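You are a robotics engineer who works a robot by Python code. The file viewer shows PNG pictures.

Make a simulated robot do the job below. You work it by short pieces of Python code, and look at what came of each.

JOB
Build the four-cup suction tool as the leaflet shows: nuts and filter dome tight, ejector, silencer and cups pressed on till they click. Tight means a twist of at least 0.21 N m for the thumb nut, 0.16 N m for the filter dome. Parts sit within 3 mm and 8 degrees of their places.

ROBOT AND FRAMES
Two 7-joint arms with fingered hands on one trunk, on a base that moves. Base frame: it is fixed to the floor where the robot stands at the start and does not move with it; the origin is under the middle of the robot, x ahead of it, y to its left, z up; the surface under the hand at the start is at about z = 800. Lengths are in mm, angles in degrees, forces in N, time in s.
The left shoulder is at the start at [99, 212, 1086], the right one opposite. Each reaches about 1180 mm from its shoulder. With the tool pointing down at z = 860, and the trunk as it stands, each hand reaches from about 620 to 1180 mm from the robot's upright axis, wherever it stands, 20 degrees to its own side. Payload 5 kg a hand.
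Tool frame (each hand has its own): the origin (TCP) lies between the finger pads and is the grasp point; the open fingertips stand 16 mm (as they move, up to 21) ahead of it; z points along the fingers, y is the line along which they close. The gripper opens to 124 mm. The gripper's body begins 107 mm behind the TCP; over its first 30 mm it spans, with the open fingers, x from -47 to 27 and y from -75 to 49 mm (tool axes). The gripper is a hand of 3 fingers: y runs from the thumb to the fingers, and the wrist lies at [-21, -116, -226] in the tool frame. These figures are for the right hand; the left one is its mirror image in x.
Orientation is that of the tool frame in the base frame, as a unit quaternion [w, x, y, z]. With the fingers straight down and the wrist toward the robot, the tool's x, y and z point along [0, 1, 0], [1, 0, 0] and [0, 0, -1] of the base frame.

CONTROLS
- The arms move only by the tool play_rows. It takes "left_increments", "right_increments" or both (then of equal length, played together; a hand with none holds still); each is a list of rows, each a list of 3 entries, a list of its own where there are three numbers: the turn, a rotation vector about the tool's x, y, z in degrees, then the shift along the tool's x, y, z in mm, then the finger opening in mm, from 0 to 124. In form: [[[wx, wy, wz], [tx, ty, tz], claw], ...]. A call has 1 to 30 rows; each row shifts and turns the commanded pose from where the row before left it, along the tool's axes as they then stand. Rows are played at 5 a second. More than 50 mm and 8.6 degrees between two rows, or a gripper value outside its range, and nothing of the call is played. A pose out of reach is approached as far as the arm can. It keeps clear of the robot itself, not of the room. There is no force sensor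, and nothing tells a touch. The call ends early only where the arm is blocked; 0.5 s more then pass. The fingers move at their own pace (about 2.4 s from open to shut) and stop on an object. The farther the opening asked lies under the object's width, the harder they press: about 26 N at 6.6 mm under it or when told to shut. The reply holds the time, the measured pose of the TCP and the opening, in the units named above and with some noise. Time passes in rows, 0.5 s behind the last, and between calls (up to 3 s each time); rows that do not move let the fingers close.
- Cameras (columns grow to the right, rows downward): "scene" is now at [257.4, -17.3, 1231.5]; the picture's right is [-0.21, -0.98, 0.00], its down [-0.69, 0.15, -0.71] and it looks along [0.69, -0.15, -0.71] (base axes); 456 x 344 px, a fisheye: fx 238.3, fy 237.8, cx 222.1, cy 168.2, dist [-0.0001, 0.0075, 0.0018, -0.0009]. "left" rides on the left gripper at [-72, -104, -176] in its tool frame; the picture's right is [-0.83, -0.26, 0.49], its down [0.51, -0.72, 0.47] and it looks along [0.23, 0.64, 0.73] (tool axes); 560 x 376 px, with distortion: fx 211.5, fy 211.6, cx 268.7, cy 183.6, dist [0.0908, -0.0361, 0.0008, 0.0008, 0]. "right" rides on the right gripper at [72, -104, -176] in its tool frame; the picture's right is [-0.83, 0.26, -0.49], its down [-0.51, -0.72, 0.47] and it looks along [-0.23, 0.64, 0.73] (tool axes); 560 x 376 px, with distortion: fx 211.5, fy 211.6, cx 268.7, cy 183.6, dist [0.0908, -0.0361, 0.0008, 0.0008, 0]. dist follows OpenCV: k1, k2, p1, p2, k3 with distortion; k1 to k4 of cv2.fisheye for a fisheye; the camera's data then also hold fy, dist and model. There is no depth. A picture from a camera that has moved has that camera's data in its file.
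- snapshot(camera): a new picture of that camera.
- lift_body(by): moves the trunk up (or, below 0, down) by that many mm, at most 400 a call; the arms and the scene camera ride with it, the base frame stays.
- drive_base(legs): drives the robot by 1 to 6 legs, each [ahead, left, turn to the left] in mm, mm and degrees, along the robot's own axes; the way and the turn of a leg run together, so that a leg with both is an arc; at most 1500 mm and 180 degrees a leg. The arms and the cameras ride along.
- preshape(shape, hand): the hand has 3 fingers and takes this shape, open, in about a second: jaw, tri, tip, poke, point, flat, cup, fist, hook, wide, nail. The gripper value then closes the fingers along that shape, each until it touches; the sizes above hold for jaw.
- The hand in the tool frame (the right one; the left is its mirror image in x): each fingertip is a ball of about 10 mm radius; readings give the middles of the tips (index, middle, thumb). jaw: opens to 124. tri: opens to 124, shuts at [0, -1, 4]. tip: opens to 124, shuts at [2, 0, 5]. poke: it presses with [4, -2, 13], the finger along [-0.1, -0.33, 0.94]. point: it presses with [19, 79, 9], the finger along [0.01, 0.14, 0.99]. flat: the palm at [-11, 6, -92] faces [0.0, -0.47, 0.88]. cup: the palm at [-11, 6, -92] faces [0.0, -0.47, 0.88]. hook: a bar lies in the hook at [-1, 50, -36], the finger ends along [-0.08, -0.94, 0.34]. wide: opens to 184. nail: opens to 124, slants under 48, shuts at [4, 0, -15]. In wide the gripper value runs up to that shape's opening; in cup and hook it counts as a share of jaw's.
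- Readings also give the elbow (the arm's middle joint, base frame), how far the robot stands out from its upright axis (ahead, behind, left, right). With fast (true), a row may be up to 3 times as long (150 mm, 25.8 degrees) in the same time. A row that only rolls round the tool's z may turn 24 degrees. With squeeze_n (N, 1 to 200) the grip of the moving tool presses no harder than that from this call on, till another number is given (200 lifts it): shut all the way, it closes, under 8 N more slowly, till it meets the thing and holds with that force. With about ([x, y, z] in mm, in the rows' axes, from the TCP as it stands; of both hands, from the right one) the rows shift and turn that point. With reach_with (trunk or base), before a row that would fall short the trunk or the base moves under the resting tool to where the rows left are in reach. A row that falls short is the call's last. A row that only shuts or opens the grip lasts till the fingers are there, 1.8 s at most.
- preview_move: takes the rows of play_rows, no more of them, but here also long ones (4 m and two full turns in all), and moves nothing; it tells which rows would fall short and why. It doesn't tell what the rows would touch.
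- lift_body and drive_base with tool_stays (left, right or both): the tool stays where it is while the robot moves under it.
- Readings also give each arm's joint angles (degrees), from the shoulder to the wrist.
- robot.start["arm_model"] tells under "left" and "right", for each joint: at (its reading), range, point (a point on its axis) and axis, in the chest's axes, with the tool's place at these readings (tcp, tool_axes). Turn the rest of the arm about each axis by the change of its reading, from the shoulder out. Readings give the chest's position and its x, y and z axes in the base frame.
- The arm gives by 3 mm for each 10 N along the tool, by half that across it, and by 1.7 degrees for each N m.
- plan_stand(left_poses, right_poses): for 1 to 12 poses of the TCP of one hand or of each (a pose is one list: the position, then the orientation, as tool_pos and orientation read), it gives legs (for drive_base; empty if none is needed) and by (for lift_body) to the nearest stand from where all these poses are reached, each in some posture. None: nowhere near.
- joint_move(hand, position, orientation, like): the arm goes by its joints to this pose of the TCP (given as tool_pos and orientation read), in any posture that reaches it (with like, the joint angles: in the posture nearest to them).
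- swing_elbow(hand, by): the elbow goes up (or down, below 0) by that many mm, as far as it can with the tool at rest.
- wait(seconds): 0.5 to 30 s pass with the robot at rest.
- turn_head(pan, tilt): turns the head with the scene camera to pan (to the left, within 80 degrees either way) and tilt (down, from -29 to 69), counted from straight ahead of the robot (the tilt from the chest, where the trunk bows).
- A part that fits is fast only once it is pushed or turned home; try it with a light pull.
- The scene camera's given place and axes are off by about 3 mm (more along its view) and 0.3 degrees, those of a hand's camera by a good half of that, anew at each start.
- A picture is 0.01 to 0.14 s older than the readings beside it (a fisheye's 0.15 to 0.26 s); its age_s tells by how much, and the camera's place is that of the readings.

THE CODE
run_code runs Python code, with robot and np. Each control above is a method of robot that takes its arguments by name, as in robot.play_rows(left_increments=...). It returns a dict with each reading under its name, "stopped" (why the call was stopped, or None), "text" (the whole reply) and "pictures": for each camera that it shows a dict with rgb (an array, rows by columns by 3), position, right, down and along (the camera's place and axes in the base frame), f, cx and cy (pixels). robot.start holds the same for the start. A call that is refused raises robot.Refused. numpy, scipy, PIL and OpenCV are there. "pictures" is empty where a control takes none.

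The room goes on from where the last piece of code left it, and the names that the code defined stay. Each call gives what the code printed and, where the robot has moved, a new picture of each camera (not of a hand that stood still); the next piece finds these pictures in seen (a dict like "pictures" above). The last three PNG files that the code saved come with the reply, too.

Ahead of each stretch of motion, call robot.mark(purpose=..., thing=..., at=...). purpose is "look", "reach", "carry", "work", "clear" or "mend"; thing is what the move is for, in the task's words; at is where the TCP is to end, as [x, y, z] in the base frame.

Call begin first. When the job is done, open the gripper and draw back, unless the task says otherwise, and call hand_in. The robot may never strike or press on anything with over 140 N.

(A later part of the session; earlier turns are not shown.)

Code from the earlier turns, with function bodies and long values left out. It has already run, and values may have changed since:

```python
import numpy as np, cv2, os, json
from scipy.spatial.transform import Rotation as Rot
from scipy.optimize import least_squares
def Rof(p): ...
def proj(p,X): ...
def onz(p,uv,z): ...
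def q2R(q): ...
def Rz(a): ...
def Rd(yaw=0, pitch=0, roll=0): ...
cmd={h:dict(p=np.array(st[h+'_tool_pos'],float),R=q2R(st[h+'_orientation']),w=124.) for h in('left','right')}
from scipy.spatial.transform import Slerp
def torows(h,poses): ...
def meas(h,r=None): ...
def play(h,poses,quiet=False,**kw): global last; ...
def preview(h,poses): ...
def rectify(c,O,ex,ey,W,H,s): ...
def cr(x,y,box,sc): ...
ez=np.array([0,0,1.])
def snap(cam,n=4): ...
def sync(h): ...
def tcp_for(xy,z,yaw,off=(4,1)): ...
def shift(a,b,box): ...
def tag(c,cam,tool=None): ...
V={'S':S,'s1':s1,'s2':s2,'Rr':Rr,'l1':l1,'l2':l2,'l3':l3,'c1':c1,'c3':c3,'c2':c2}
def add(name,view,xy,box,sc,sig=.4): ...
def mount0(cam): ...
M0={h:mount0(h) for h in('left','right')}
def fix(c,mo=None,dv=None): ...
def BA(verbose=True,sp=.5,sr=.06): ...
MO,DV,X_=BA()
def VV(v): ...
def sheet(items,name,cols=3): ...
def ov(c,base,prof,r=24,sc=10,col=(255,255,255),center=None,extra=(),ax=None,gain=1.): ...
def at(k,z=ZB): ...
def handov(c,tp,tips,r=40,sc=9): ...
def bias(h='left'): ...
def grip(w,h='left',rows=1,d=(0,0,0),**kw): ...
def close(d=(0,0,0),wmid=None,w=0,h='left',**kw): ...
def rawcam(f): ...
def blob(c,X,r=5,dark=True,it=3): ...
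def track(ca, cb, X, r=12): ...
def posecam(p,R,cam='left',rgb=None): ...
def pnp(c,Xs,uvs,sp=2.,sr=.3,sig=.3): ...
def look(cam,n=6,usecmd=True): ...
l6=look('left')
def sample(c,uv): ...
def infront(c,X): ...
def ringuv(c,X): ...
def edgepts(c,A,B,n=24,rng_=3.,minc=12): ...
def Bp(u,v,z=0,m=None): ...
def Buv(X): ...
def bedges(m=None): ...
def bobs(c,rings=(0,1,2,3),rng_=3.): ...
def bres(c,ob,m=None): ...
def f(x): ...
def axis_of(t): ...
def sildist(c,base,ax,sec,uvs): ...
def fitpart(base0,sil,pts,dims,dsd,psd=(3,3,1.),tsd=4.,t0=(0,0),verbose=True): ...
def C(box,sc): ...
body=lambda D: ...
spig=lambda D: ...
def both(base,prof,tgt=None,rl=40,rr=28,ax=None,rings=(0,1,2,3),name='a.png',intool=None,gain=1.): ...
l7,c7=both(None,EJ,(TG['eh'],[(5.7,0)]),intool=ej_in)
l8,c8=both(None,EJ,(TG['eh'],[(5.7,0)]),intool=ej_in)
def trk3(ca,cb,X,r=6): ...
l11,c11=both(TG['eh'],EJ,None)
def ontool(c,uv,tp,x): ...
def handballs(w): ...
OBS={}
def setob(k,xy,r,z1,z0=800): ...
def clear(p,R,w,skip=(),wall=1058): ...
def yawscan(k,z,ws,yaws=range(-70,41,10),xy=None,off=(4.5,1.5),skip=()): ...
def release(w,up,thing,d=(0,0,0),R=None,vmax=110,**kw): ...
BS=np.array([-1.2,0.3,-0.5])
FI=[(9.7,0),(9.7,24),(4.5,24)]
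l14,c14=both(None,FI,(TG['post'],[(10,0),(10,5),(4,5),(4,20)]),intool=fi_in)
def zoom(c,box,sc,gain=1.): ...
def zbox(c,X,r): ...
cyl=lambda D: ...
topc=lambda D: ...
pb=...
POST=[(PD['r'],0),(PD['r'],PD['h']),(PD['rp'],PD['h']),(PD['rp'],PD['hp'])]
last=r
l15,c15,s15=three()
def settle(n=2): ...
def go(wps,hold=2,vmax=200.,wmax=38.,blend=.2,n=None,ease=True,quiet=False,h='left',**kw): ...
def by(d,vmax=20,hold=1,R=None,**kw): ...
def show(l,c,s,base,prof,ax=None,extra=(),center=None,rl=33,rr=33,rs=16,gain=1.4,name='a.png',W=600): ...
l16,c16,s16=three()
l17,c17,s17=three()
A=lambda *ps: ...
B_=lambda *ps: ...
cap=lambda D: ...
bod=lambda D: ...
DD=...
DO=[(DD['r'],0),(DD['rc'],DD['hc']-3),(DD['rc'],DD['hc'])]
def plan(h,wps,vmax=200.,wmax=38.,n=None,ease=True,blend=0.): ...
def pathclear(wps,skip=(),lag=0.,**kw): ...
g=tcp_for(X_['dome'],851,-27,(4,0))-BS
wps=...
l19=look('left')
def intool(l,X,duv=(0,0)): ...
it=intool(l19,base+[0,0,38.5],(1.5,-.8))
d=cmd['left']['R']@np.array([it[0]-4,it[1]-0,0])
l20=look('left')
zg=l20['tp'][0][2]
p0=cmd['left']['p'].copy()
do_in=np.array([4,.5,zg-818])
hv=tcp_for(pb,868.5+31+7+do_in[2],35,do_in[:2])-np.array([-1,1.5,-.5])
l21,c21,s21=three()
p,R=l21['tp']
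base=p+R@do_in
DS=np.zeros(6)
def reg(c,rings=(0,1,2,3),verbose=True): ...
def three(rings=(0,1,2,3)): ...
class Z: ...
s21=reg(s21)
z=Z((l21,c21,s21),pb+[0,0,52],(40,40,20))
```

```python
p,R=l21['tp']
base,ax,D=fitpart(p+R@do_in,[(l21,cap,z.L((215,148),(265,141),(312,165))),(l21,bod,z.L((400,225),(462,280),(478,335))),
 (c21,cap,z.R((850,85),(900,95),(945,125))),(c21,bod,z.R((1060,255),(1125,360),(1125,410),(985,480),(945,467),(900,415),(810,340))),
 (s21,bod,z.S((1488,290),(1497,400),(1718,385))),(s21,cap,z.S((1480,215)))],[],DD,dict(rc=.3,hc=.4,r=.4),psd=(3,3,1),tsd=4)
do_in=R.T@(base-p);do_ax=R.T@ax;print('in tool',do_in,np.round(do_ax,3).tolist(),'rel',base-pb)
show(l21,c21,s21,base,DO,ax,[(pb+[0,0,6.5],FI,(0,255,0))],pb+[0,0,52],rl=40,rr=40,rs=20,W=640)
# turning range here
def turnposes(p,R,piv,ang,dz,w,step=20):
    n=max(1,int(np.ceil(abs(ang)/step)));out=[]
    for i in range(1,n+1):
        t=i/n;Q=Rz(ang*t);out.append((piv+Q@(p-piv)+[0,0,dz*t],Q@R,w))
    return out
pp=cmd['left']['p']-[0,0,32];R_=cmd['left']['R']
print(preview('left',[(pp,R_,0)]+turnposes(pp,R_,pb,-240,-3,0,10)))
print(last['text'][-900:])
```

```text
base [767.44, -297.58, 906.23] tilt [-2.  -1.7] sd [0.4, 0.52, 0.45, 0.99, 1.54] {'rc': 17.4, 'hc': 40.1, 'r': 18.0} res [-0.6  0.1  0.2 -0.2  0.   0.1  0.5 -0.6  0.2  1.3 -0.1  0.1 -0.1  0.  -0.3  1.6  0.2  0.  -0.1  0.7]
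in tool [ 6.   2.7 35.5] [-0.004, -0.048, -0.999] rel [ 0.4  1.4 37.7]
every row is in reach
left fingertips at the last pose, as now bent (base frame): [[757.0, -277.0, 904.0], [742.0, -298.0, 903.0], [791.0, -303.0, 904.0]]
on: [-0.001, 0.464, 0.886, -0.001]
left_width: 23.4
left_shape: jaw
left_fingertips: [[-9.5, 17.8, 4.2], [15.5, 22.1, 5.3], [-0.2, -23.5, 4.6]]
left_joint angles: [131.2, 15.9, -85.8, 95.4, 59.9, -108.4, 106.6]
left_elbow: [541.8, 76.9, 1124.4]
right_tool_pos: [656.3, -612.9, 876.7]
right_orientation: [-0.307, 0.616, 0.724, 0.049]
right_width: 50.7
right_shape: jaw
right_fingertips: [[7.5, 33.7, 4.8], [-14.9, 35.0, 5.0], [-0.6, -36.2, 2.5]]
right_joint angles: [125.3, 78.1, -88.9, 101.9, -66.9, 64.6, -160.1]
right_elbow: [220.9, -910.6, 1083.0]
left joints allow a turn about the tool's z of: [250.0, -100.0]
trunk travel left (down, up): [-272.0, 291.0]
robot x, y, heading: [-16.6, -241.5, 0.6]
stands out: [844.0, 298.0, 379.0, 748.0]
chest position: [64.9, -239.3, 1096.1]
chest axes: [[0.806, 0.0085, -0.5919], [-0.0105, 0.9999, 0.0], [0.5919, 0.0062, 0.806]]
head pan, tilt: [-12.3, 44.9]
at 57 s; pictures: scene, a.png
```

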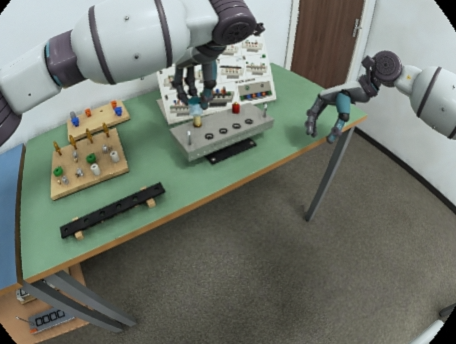

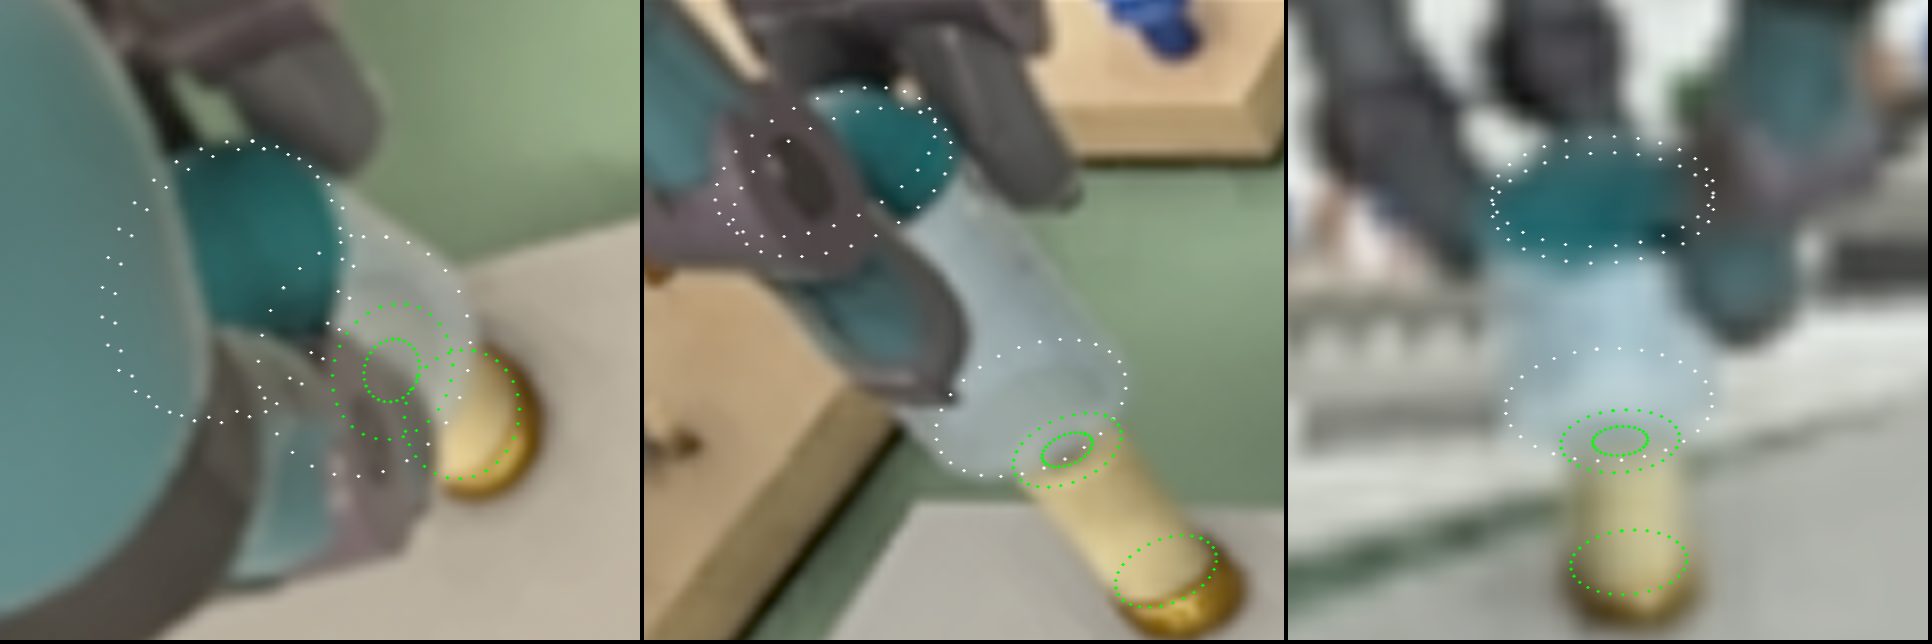

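```python
def upright(base,ax,tp,frac=.75):
    """commanded pose after turning the held part upright about its base"""
    w=np.cross(ax,ez)*frac;Q=Rot.from_rotvec(w).as_matrix();off=tp[0]-base
    return cmd['left']['p']+(Q@off-off),Q@cmd['left']['R']
p1,R1=upright(base,ax,l21['tp']);p1=p1+[-.4,-1.3,0];print(p1-cmd['left']['p'])
go([(p1+[0,0,-4],R1,None,15),(p1+[0,0,-26],None,None,40),(p1+[0,0,-34.5],None,None,18)],blend=.08,hold=2)
l22,c22,s22=three();p,R=l22['tp'];base=p+R@do_in;ax=R@do_ax;print(base-pb,last['left_fingertips'])
show(l22,c22,s22,base,DO,ax,[(pb,POST[:2],(0,255,0))],pb+[0,0,22],rl=40,rr=40,rs=20,W=640)
```

```text
[ 0.5 -0.5  0.1]
t=59.1 rows 11 pos [ 769.7 -304.3  908.5] read-cmd [-0.8  0.2  1. ] rot [-0.06, -0.17, 0.23] w 25.1 None J [134, 16, -93, 95, 64, -102, 110]
tcp [769.54, -305.91, 908.15] tcp-cmd [-0.9 -1.4  0.7]
[ 0.5 -1.4  4. ] [[-8.7, 16.2, 4.1], [16.0, 22.1, 2.3], [-0.3, -23.9, 3.5]]
at 59 s; pictures: scene, left, a.png
```

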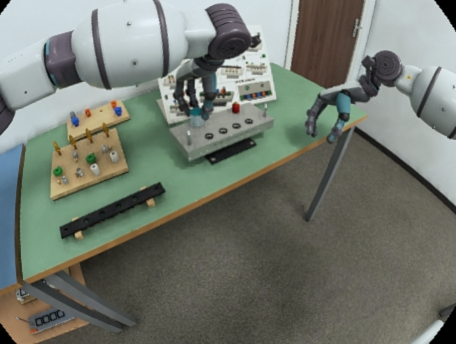

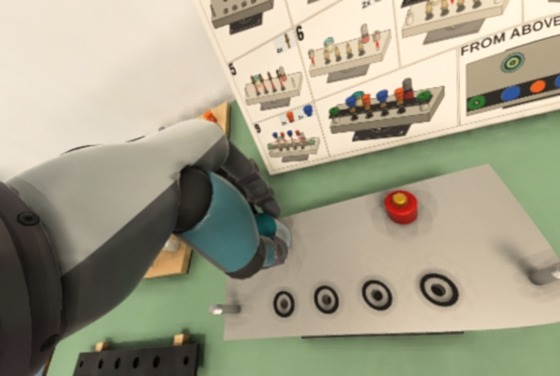

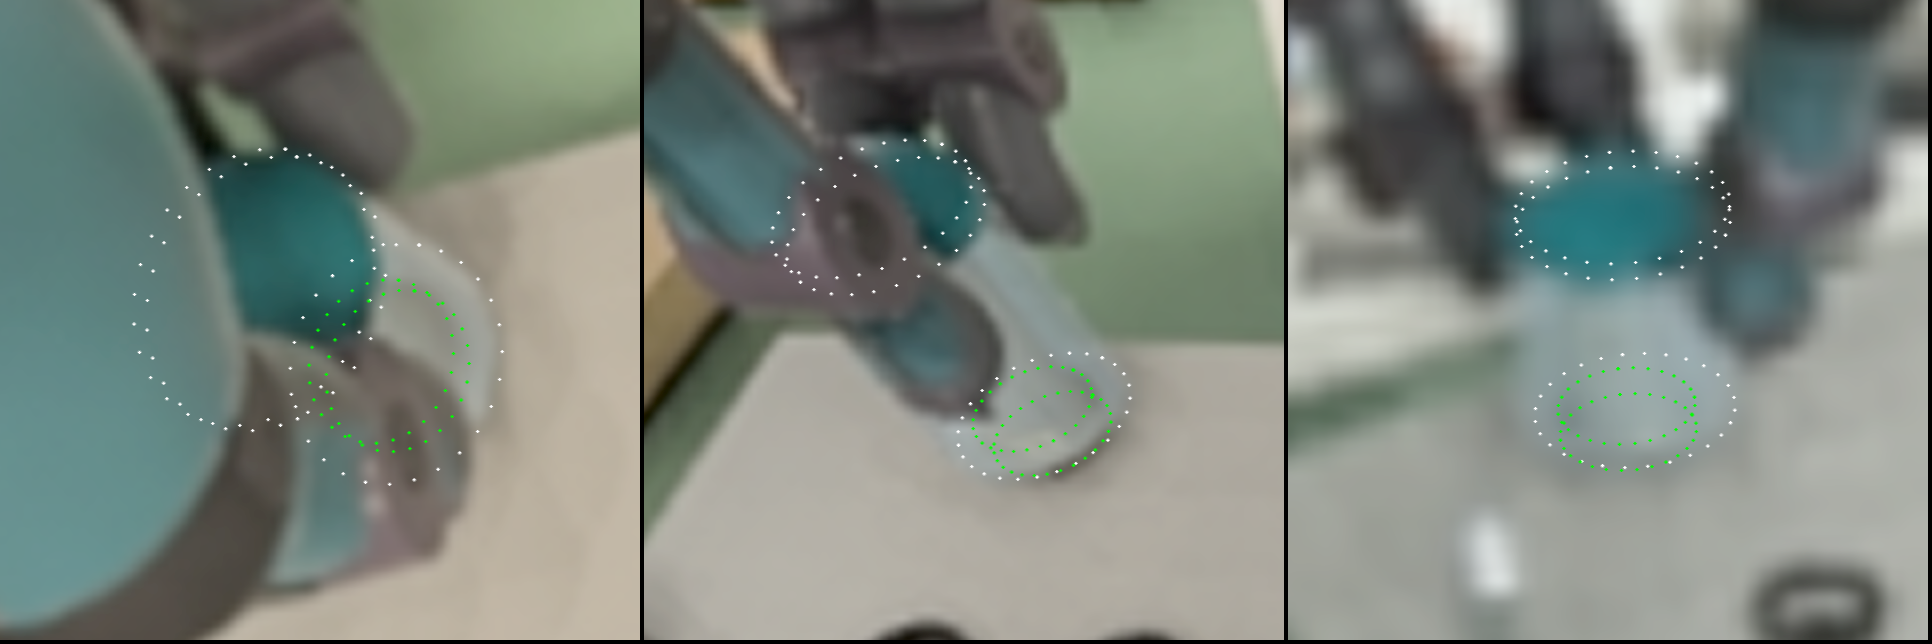

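```python
def turn(piv,ang,dz,d0=(0,0,0),step=8.2,hold=2,w=None,**kw):
    p=cmd['left']['p'];R=cmd['left']['R'];w=cmd['left']['w'] if w is None else w
    n=max(2,int(np.ceil(abs(ang)/step))+1);wt=np.ones(n);wt[0]=wt[-1]=.5;ts=np.cumsum(wt)/wt.sum();poses=[]
    for i,t in enumerate(ts):
        Q=Rz(ang*t);k=min(1,(i+1)/2);poses.append((piv+Q@(p-piv)+np.array(d0)*k+[0,0,dz*t],Q@R,w))
    poses+=[poses[-1]]*hold
    t=preview('left',poses);assert 'every row is in reach' in t,t
    r=play('left',poses,quiet=True,**kw);pp,RR=meas('left')
    e=np.degrees(Rot.from_matrix(RR@cmd['left']['R'].T).as_rotvec())
    print(f"t={r['time']} yaw",round(yawof(cmd['left']['R']),1),'pos',pp,'read-cmd',bias(),'rot',np.round(e,2).tolist(),'w',r['left_width'],r['left_fingertips'],r['stopped'],'J',np.round(r['left_joint angles']).astype(int).tolist())
    if 'out of reach' in r['text'] or r['stopped']: print(r['text']);raise RuntimeError('short')
    return r
def yawof(R): return float(np.degrees(np.arctan2(R[1,1],R[0,1])))
piv=cmd['left']['p']+cmd['left']['R']@do_in;print(piv-pb)
d0=np.r_[(pb+[.8,.1,0]-piv)[:2],-1.5];print(d0)
robot.mark(purpose='work',thing='filter dome (screw tight)',at=[767,-299,904])
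turn(piv,-120,-.7,d0)
l23,c23,s23=three();p,R=l23['tp'];base=p+R@do_in;ax=R@do_ax;print(base-pb)
show(l23,c23,s23,base,DO,ax,[(pb,POST[:2],(0,255,0))],pb+[0,0,22],rl=40,rr=40,rs=20,W=640)
```

```text
[1.2 0.1 3.4]
[-0.4 -0.  -1.5]
t=62.8 yaw -85.0 pos [ 755.7 -300.2  906.5] read-cmd [-6.1 -2.2  1.2] rot [-0.72, -0.07, -0.3] w 22.7 [[-8.9, 14.4, 4.1], [16.0, 22.1, 2.3], [-1.3, -20.0, 3.0]] None J [124, 28, -81, 88, 105, -66, -29]
tcp [758.67, -298.67, 906.76] tcp-cmd [-3.2 -0.7  1.5]
[-2.3 -1.   2.7]
at 63 s; pictures: scene, left, a.png
```

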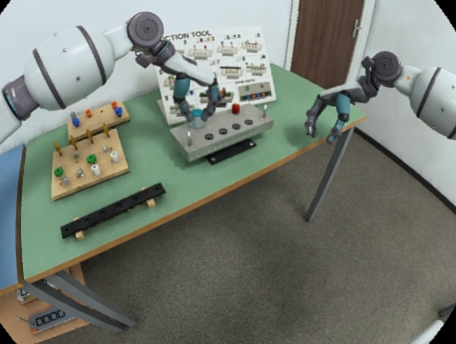

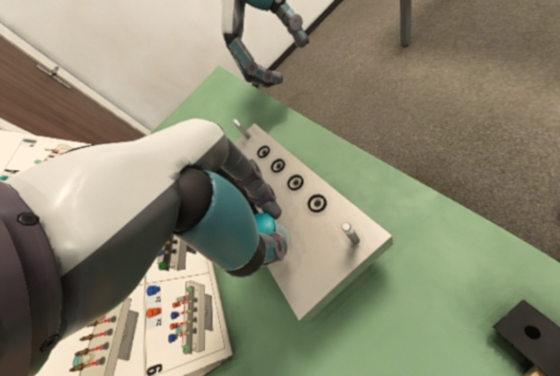

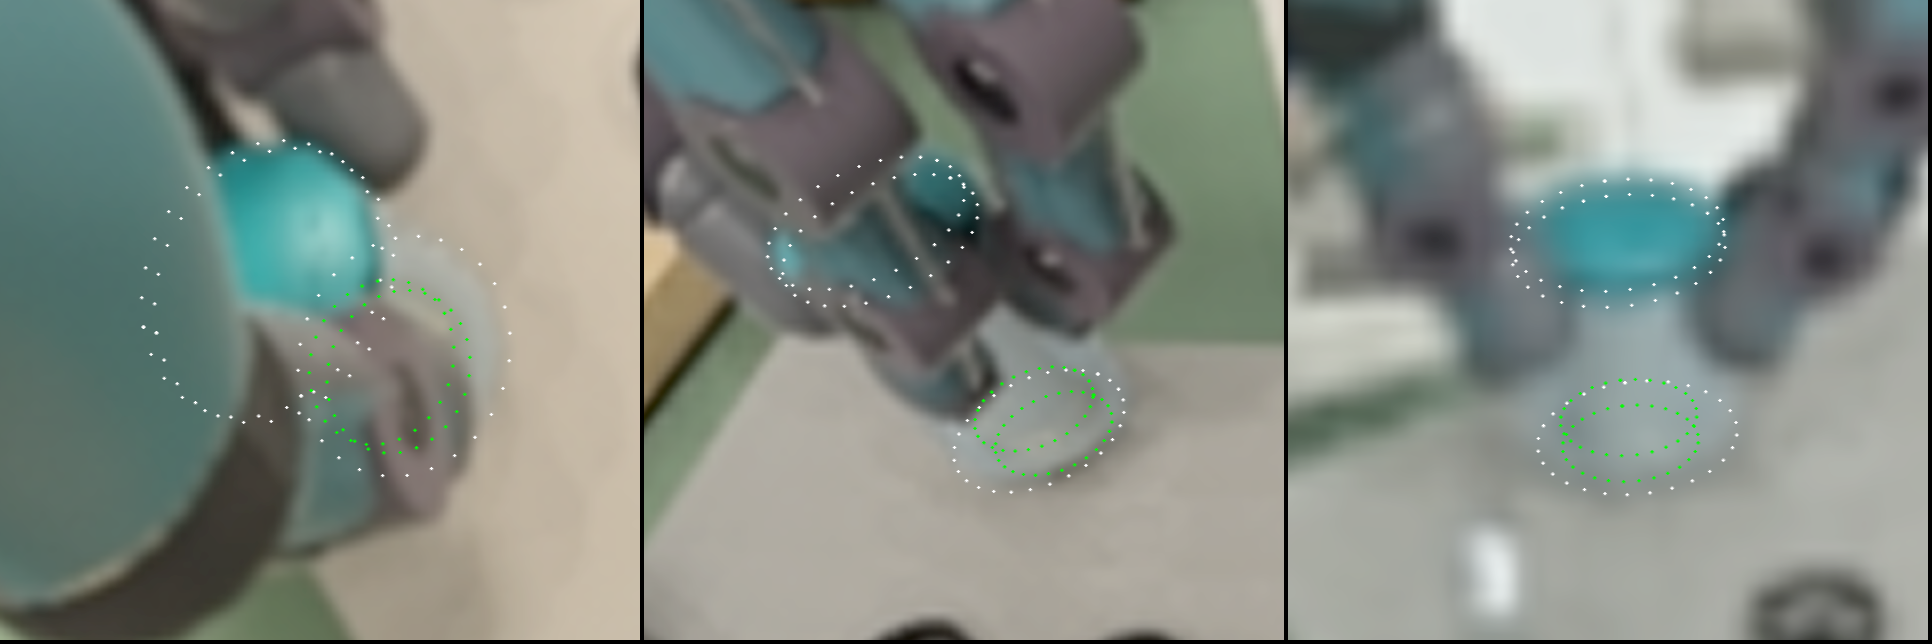

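```python
print(l23['src']['reads'])
zb=l23['tp'][0][2]
piv=pb+[.8,.1,0]
d0=np.array([-2.6,-.6,0.])
old=cmd['left']['p'].copy()
def turn(piv,ang,dz,d0=(0,0,0),step=8.2,hold=2,w=None,**kw):
    p=cmd['left']['p'];R=cmd['left']['R'];w=cmd['left']['w'] if w is None else w
    n=max(2,int(np.ceil(abs(ang)/step))+1);wt=np.ones(n);wt[0]=wt[-1]=.5;ts=np.cumsum(wt)/wt.sum();poses=[]
    for i,t in enumerate(ts):
        Q=Rz(ang*t);k=min(1,(i+1)/2);poses.append((piv+Q@(p+np.array(d0)*k-piv)+[0,0,dz*t],Q@R,w))
    poses+=[poses[-1]]*hold
    t=preview('left',poses);assert 'every row is in reach' in t,t
    r=play('left',poses,quiet=True,**kw);pp,RR=meas('left')
    e=np.degrees(Rot.from_matrix(RR@cmd['left']['R'].T).as_rotvec())
    print(f"t={r['time']} yaw",round(yawof(cmd['left']['R']),1),'pos',pp,'read-cmd',bias(),'rot',np.round(e,2).tolist(),'w',r['left_width'],r['left_fingertips'],r['stopped'],'J',np.round(r['left_joint angles']).astype(int).tolist())
    if 'out of reach' in r['text'] or r['stopped']: print(r['text']);raise RuntimeError('short')
    return r
turn(piv,-85,-.9,d0)
l24,c24,s24=three();p,R=l24['tp'];print(l24['src']['reads'],R.T@(pb+[0,0,35]-p))
show(l24,c24,s24,pb+[0,0,2],DO,None,[],pb+[0,0,22],rl=40,rr=40,rs=20,W=640)
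```

```text
(array([ 755.7, -300.2,  906.5]), array([ 756.8, -301.5,  908.1]), array([ 761.8, -298. ,  905.3]))
t=65.7 yaw -170.0 pos [ 764.  -288.6  906. ] read-cmd [-3.4  1.6  1.6] rot [-0.51, 0.88, -0.35] w 23.5 [[-8.9, 14.4, 4.1], [15.3, 23.8, 3.6], [1.8, -19.6, 1.4]] None J [129, 8, -89, 57, 124, -111, -116]
tcp [768.39, -288.97, 905.74] tcp-cmd [1.  1.3 1.4]
(array([ 764. , -288.6,  906. ]), array([ 763.8, -289.2,  907.6]), array([ 767.4, -290.2,  904.4])) [9.6 3.  2.2]
at 66 s; pictures: scene, left, a.png
```

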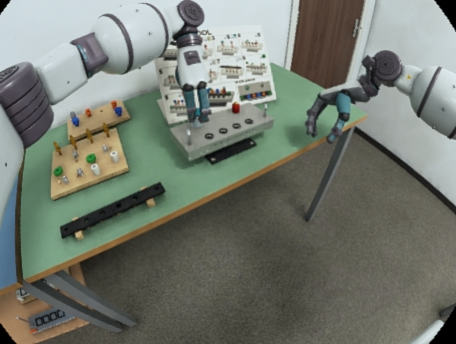

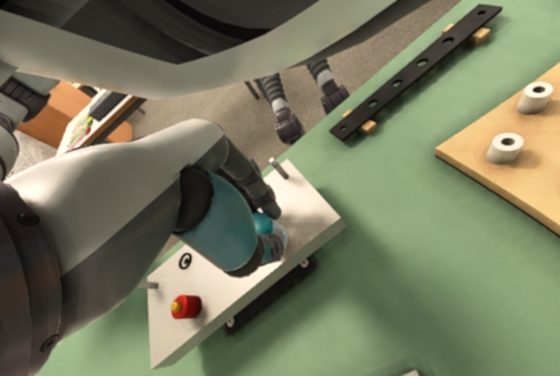

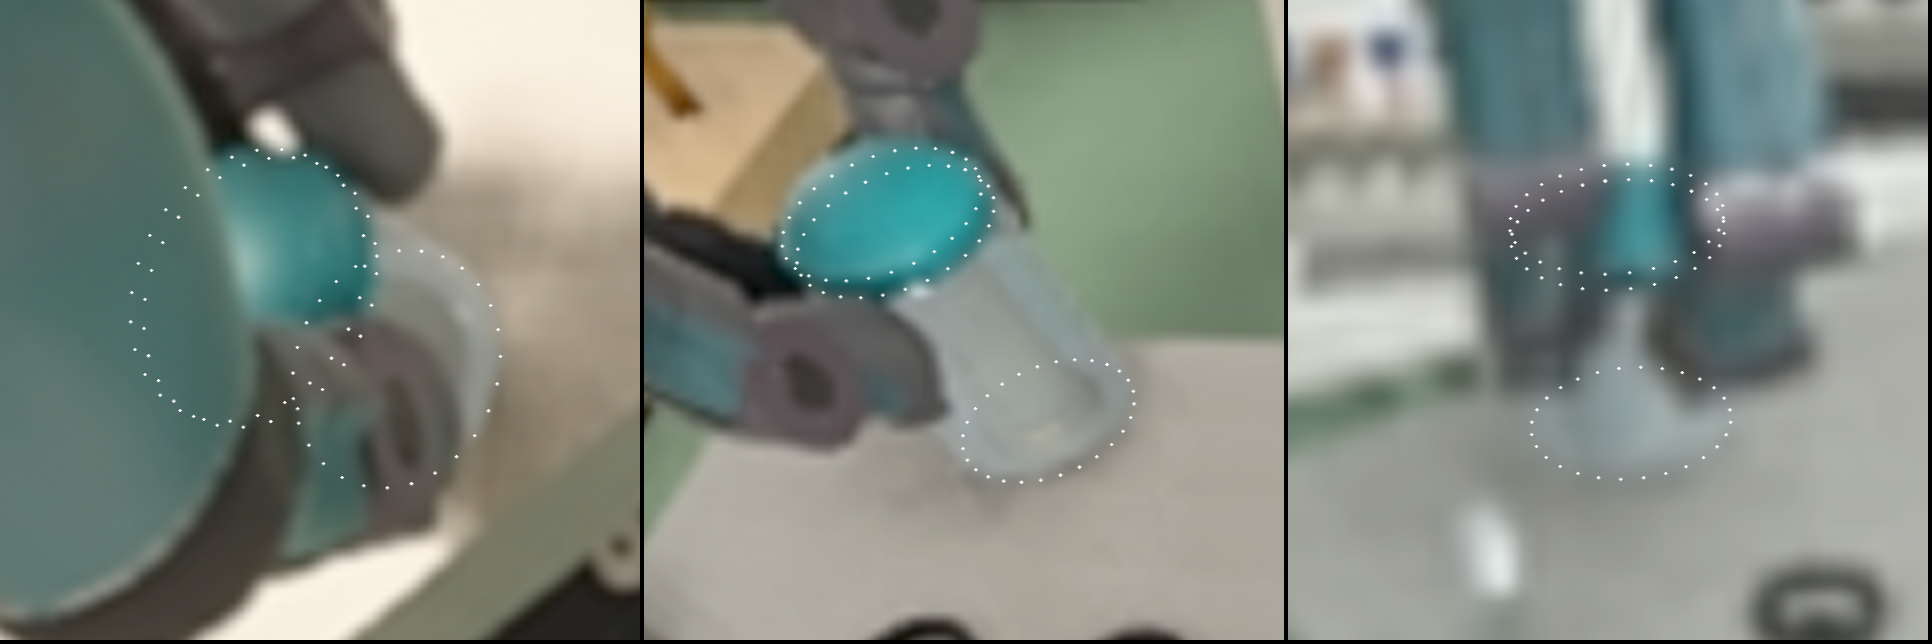

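```python
LV=[l6,l7,l8,l11,l14,l15,l16,l17,l21,l22,l23,l24]
def readpose(src):
    if 'reads' in src: return (src['reads'][0]+src['reads'][1])/2,src['tp'][1]
    return src['tp']
data=[]
for l in LV:
    src=l['src'];lr=reg(l,verbose=False);p,R=readpose(src);data.append((p,R,lr['position'],Rof(lr)))
t0,Mm0=M0['left']
def f(x):
    m=x[:6];c=x[6:9];out=[m/[1.7,1.7,1.7,.2,.2,.2],c/2.5]
    for p,R,pos,M in data:
        out.append((p+c+R@(t0+m[:3])-pos)/.7)
        out.append(np.degrees(Rot.from_matrix(Rot.from_rotvec(np.radians(m[3:])).as_matrix()@Mm0@R.T@M.T).as_rotvec())/.12)
    return np.concatenate(out)
s=least_squares(f,np.r_[MO['left'],0,0,0]);print(np.round(s.x,2).tolist(),np.round(MO['left'],2).tolist())
print(np.round(s.fun[9:].reshape(-1,6)*[.7,.7,.7,.12,.12,.12],2).tolist())
print([round(yawof(d[1])) for d in data])
```

```text
[1.0, -2.43, -0.05, 0.02, -0.22, -0.04, 2.09, -0.17, -0.07] [0.71, -0.12, -0.77, 0.09, -0.11, -0.0]
[[0.15, 0.39, -0.05, -0.04, -0.01, 0.07], [0.59, 0.12, -0.07, -0.03, 0.03, 0.05], [-0.47, 0.05, -0.19, -0.03, -0.01, -0.01], [0.76, 0.35, 0.2, -0.0, 0.03, 0.08], [0.09, -0.94, -0.05, 0.06, -0.01, -0.03], [-0.46, 0.11, 0.24, 0.02, 0.01, -0.05], [0.27, -0.25, -0.0, 0.05, -0.01, -0.08], [0.37, -0.53, 0.05, 0.07, 0.03, -0.01], [-0.9, 0.45, 0.06, -0.01, -0.0, -0.08], [-0.06, -0.14, -0.04, 0.07, 0.05, -0.07], [-0.41, 0.17, -0.38, -0.11, 0.01, 0.15], [-0.1, 0.25, 0.25, -0.05, -0.03, 0.01]]
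[-22, -22, -22, -22, -10, -10, -10, -10, 35, 35, -85, -170]
at 66 s; pictures: none, as the robot has not moved
```

```python
MO['left']=s.x[:6].copy();OFFC=s.x[6:9].copy()
for v in('l1','l2','l3','l6'): V[v]['tp']=(V[v]['tp'][0]+OFFC,V[v]['tp'][1])
cmd['left']['p']=cmd['left']['p']+OFFC
def meas(h,r=None):
    r=r or last; return np.array(r[h+'_tool_pos'],float)+(OFFC if h=='left' else 0),q2R(r[h+'_orientation'])
def look(cam,n=6):
    c=snap(cam,n);c['cam']=cam;c['raw']=(c['position'].copy(),Rof(c).copy())
    if cam!='scene':
        p,R=meas(cam);t,Mm=M0[cam];R2=Rof(c).T@Mm;p2=c['position']-R2@t+(OFFC if cam=='left' else 0)
        c['tp']=((p+p2)/2,Rot.from_matrix([R,R2]).mean().as_matrix());c['reads']=(p,p2,cmd[cam]['p'].copy())
    f=fix(c);f['src']=c;return f
BS=np.array([-1.,.5,.3]);BB=np.array([-1.,.3,0.])
def regrip(piv,off,z,yaw,wopen,squeeze=200,step=22.,close_=True):
    """open, swing back about the part's axis with pure rolls, close again"""
    p=cmd['left']['p'];R=cmd['left']['R'];y0=yawof(R)
    if y0>yaw: y0-=360
    R1=Rd(y0);p1=np.r_[piv[:2],z]-R1@np.array([off[0],off[1],0])
    pre=[(p,R,wopen),(p1,R1,wopen)]
    rows=torows('left',pre);ang=yaw-y0;n=int(np.ceil(ang/step))+1;wt=np.ones(n);wt[0]=wt[-1]=.5;wt=wt/wt.sum()
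    A=np.array([off[0],off[1],0.])
    # rows are given for the point A
    rows2=[]
    for w_,t_,c_ in rows:
        Q=Rot.from_rotvec(np.radians(w_)).as_matrix();rows2.append([w_,(np.array(t_)+Q@A-A).round(3).tolist(),c_])
    rows2+=[[[0,0,float(-ang*k)],[0,0,0],wopen] for k in wt]+[[[0,0,0],[0,0,0],wopen]]*2
    R2=Rd(yaw);p2=np.r_[piv[:2],z]-R2@A
    t=preview('left',[(p1,R1,wopen)]+turnposes(p1,R1,np.r_[piv[:2],z],ang,0,wopen,10));assert 'every row is in reach' in t,t
    global last
    r=robot.play_rows(left_increments=rows2,about=A.tolist());last=r;cmd['left'].update(p=p2,R=R2,w=wopen)
    pp,RR=meas('left');print(f"t={r['time']} back, yaw",round(yawof(RR),1),'read-cmd',bias(),r['stopped'],'J',np.round(r['left_joint angles']).astype(int).tolist())
    if 'out of reach' in r['text'] or r['stopped']: print(r['text']);raise RuntimeError('short')
    return r
piv=pb-BB
regrip(piv,(6,-.5),903.5,30,54)
l25,c25,s25=three();p,R=l25['tp'];print(R.T@(pb+[0,0,35]-p))
show(l25,c25,s25,pb+[0,0,2],DO,None,[],pb+[0,0,22],rl=40,rr=40,rs=20,W=640)
```

```text
Traceback (most recent call last):
  File "code62", line 35, in <module>
    regrip(piv,(6,-.5),903.5,30,54)
    ~~~~~~^^^^^^^^^^^^^^^^^^^^^^^^^
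  File "code62", line 30, in regrip
    r=robot.play_rows(left_increments=rows2,about=A.tolist());last=r;cmd['left'].update(p=p2,R=R2,w=wopen)
Refused: row 4 steps farther than a row can; nothing moved
at 66 s; pictures: scene
```

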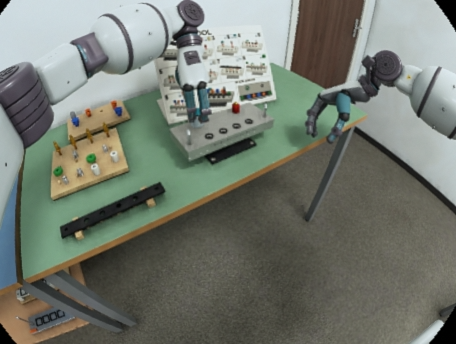

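```python
def regrip(piv,off,z,yaw,wopen,step=20.,wend=None):
    p=cmd['left']['p'];R=cmd['left']['R'];y0=yawof(R)
    if y0>yaw: y0-=360
    R1=Rd(y0);p1=np.r_[piv[:2],z];ang=yaw-y0;n=int(np.ceil(ang/step))+1;wt=np.ones(n);wt[0]=wt[-1]=.5;ts=np.cumsum(wt)/wt.sum()
    R2=Rd(yaw);p2=p1-R2@np.array([off[0],off[1],0.]);wend=wend or wopen
    poses=[(p,R,wopen),(p1,R1,wopen)]+[(p1,Rd(y0+ang*t),wopen) for t in ts]+[(p2,R2,wend)]*2
    t=preview('left',poses);assert 'every row is in reach' in t,t
    r=play('left',poses,quiet=True)
    pp,RR=meas('left');print(f"t={r['time']} back, yaw",round(yawof(RR),1),'read-cmd',bias(),r['stopped'],'J',np.round(r['left_joint angles']).astype(int).tolist())
    if 'out of reach' in r['text'] or r['stopped']: print(r['text']);raise RuntimeError('short')
    return r
regrip(piv,(6,-.5),903.5,30,56,wend=50)
l25,c25,s25=three();p,R=l25['tp'];print(R.T@(pb+[0,0,35]-p))
show(l25,c25,s25,pb+[0,0,2],DO,None,[],pb+[0,0,22],rl=40,rr=40,rs=20,W=640)
```

```text
t=70.8 back, yaw 29.7 read-cmd [-1.3  1.5  1.9] None J [143, 16, -105, 98, 70, -90, 111]
tcp [769.86, -302.57, 904.84] tcp-cmd [-1.6  1.6  1.3]
[ 4.5 -0.7  1.3]
at 71 s; pictures: scene, left, a.png
```

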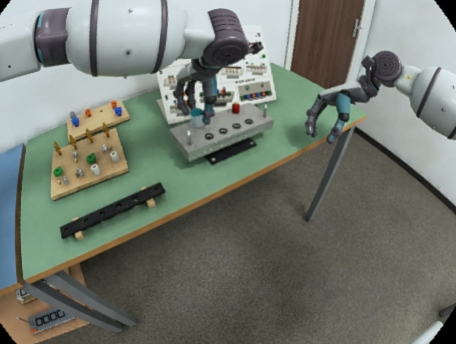

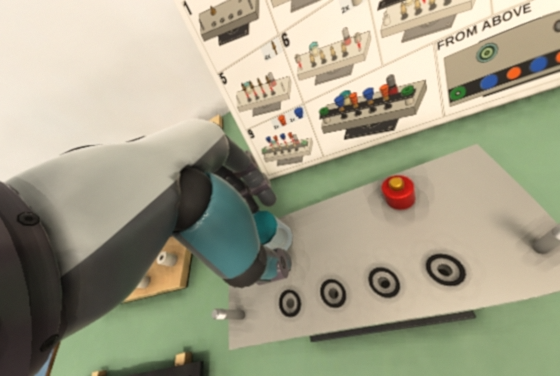

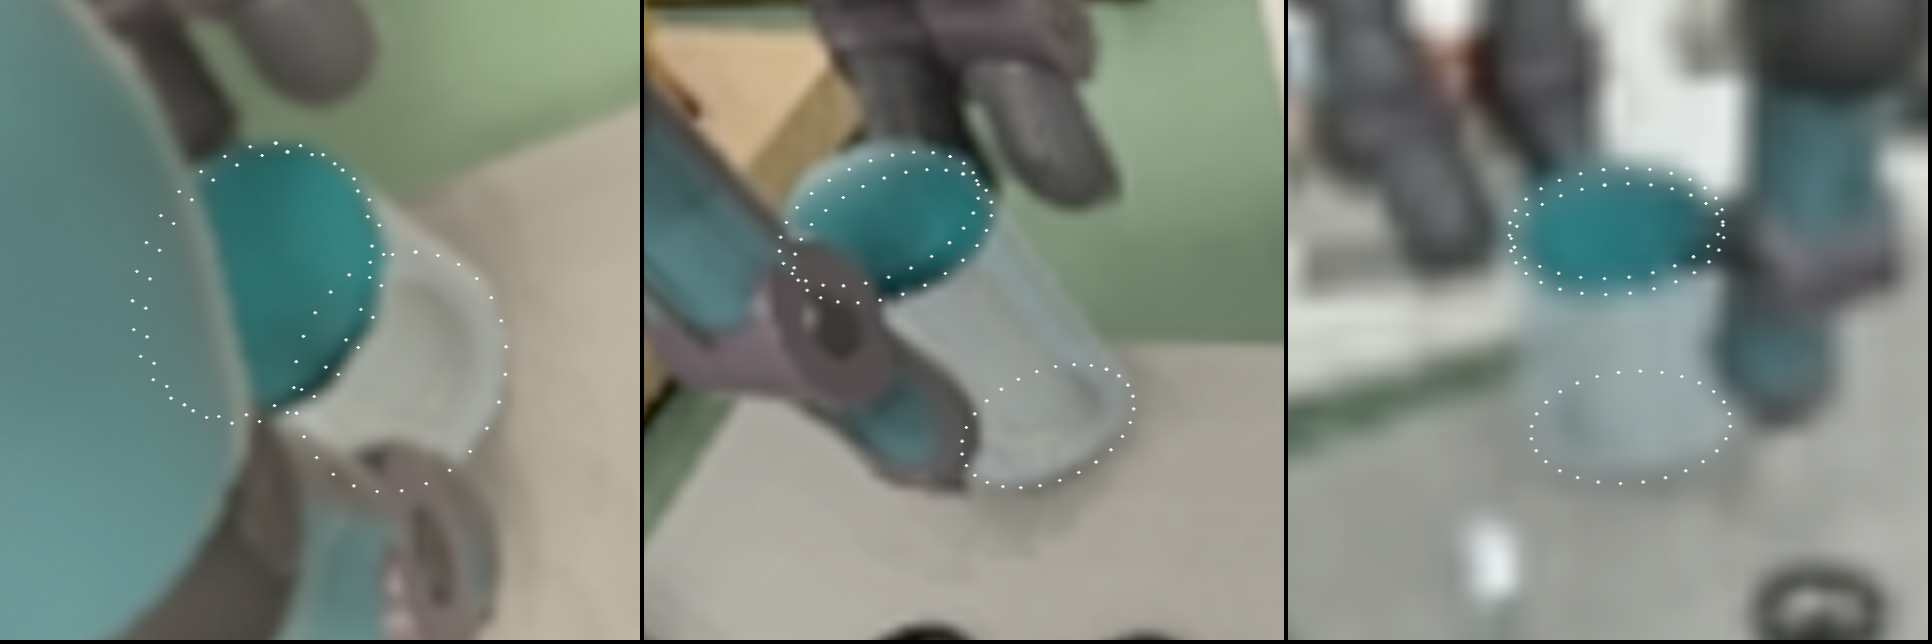

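```python
def yawerr(l): return round(float(np.degrees(Rot.from_matrix(l['tp'][1]@cmd['left']['R'].T).as_rotvec()[2])),2)
print('free yaw err',yawerr(l25))
close(squeeze_n=15)
l26=reg(look('left'),verbose=False);print('gripped',l26['tp'][0],l26['tp'][0]-cmd['left']['p'],yawerr(l26))
turn(piv,-110,-1.3,(-.3,.6,0))
l27,c27,s27=three();p,R=l27['tp'];print(R.T@(pb+[0,0,35]-p),'yawerr',yawerr(l27))
show(l27,c27,s27,pb+[0,0,1],DO,None,[],pb+[0,0,22],rl=40,rr=40,rs=20,W=640)
```

```text
free yaw err -0.29
t=72.5 closed pos [ 770.4 -302.6  905.6] bias [-1.1  1.6  2.1] w 27.5 tips [[-8.4, 20.6, 4.9], [14.1, 23.0, 4.9], [-0.2, -27.1, 4.6]] None
gripped [ 770.2 -302.4  905.1] [-1.3  1.8  1.6] -0.31
t=76.0 yaw -80.0 pos [ 761.4 -300.8  904.8] read-cmd [-1.5 -0.   2.6] rot [-0.2, -0.36, -0.13] w 24.8 [[-8.5, 17.6, 4.8], [15.0, 21.8, 3.8], [-0.4, -24.6, 3.7]] None J [130, 30, -91, 90, 108, -57, -24]
tcp [762.15, -300.56, 904.38] tcp-cmd [-0.7  0.2  2.2]
[ 5.1 -0.7  0.9] yawerr -0.25
at 76 s; pictures: scene, left, a.png
```

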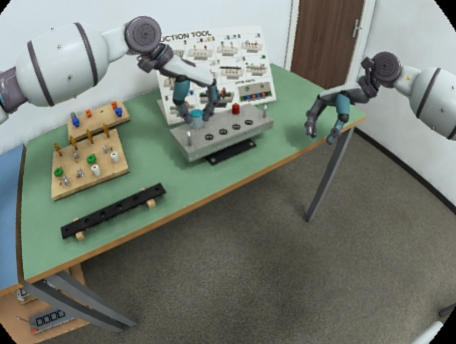

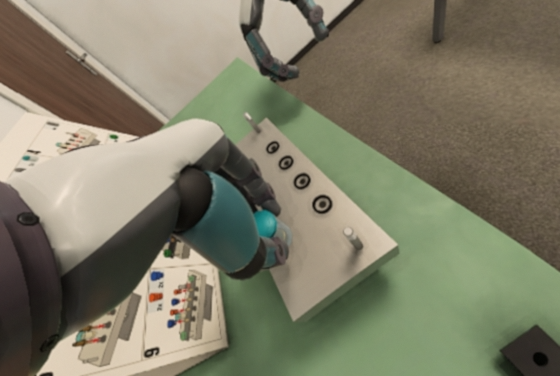

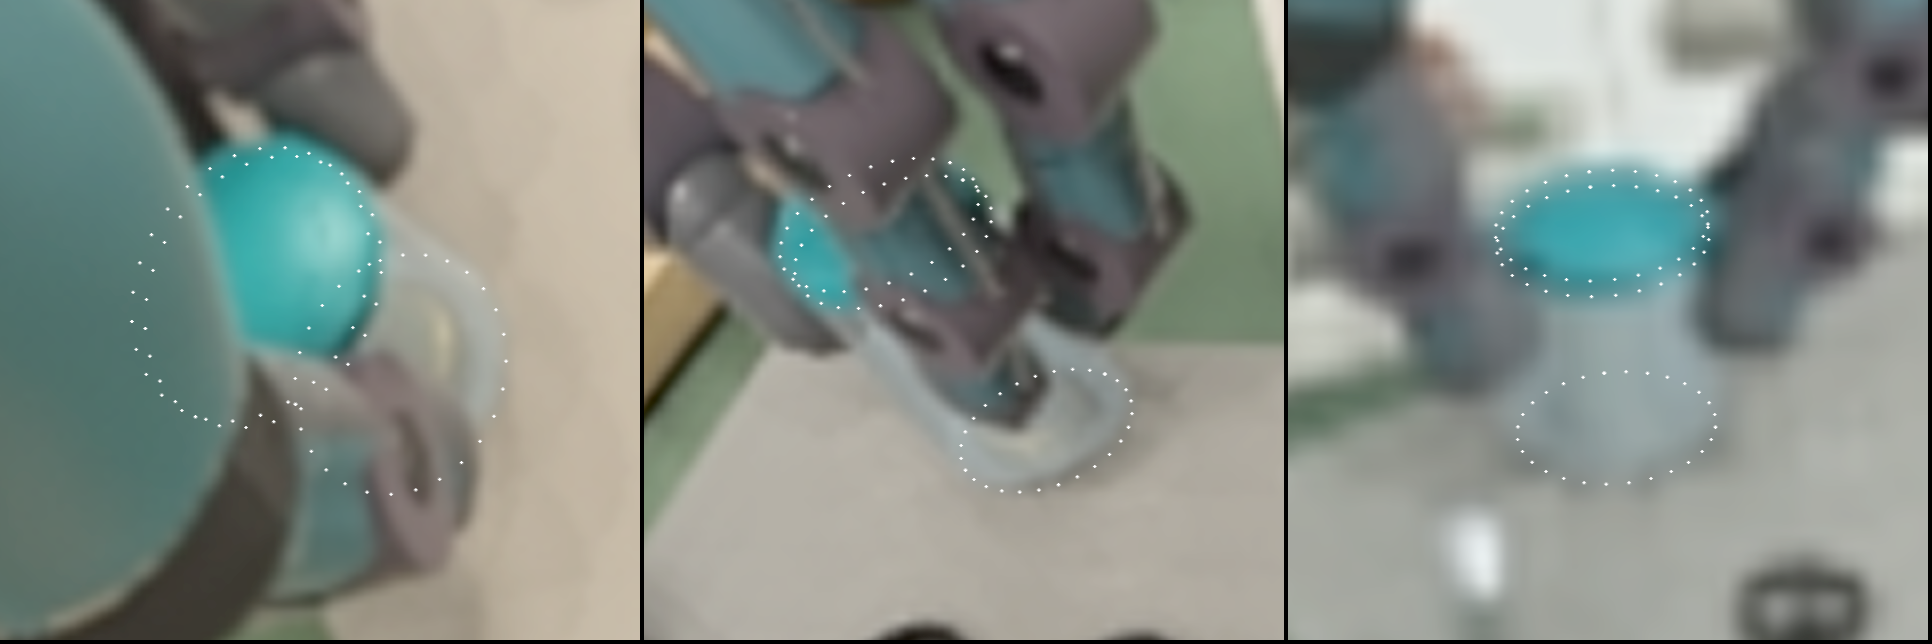

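```python
turn(piv,-90,-.6,(0,0,0))
l28,c28,s28=three();p,R=l28['tp'];print(R.T@(pb+[0,0,35]-p),'yawerr',yawerr(l28))
def flat(c,X,W=60,H=70,s=8):
    # picture on an upright plane through X facing the camera
    d=np.array(X)-c['position'];d[2]=0;d/=np.linalg.norm(d);e=np.array([d[1],-d[0],0])
    return rectify(c,np.array(X)-e*W/2+ez*H*.8,e,-ez,W,H,s)
def flats(cs,X,name='b.png',W=60,H=70,s=8,gain=1.3,lines=range(-10,56,5)):
    ims=[]
    for c in cs:
        a=flat(c,X,W,H,s);a=np.clip(255*(a/255.)**(1/gain),0,255).astype(np.uint8)
        for zz in lines:
            y=int((H*.8-zz)*s);cv2.line(a,(0,y),(12,y),(255,255,255),1);cv2.putText(a,str(zz),(14,y+4),0,.4,(255,255,255),1)
            for x in range(40,a.shape[1],24): cv2.line(a,(x,y),(x+1,y),(255,255,255),1)
        cv2.line(a,(int(W*s/2),0),(int(W*s/2),a.shape[0]),(255,255,0),1);ims.append(a)
    sheet(ims,name,len(ims))
flats([c24,c25,c28],pb,s=10)
sheet([ov(l,pb+[0,0,1],DO[2:],r=30,sc=10,center=pb+[0,0,35]) for l in(l26,l27,l28)],'a.png',3)
```

```text
t=79.0 yaw -170.0 pos [ 765.9 -291.5  904.1] read-cmd [-0.7  2.6  2.5] rot [-0.26, 0.22, -0.02] w 25.7 [[-8.5, 17.6, 4.8], [15.4, 22.6, 5.2], [0.1, -24.0, 3.0]] None J [129, 8, -89, 55, 125, -111, -116]
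tcp [766.38, -293.43, 903.25] tcp-cmd [-0.2  0.7  1.7]
[ 5.6  0.3 -0.2] yawerr -0.02
at 79 s; pictures: scene, left, b.png, a.png
```

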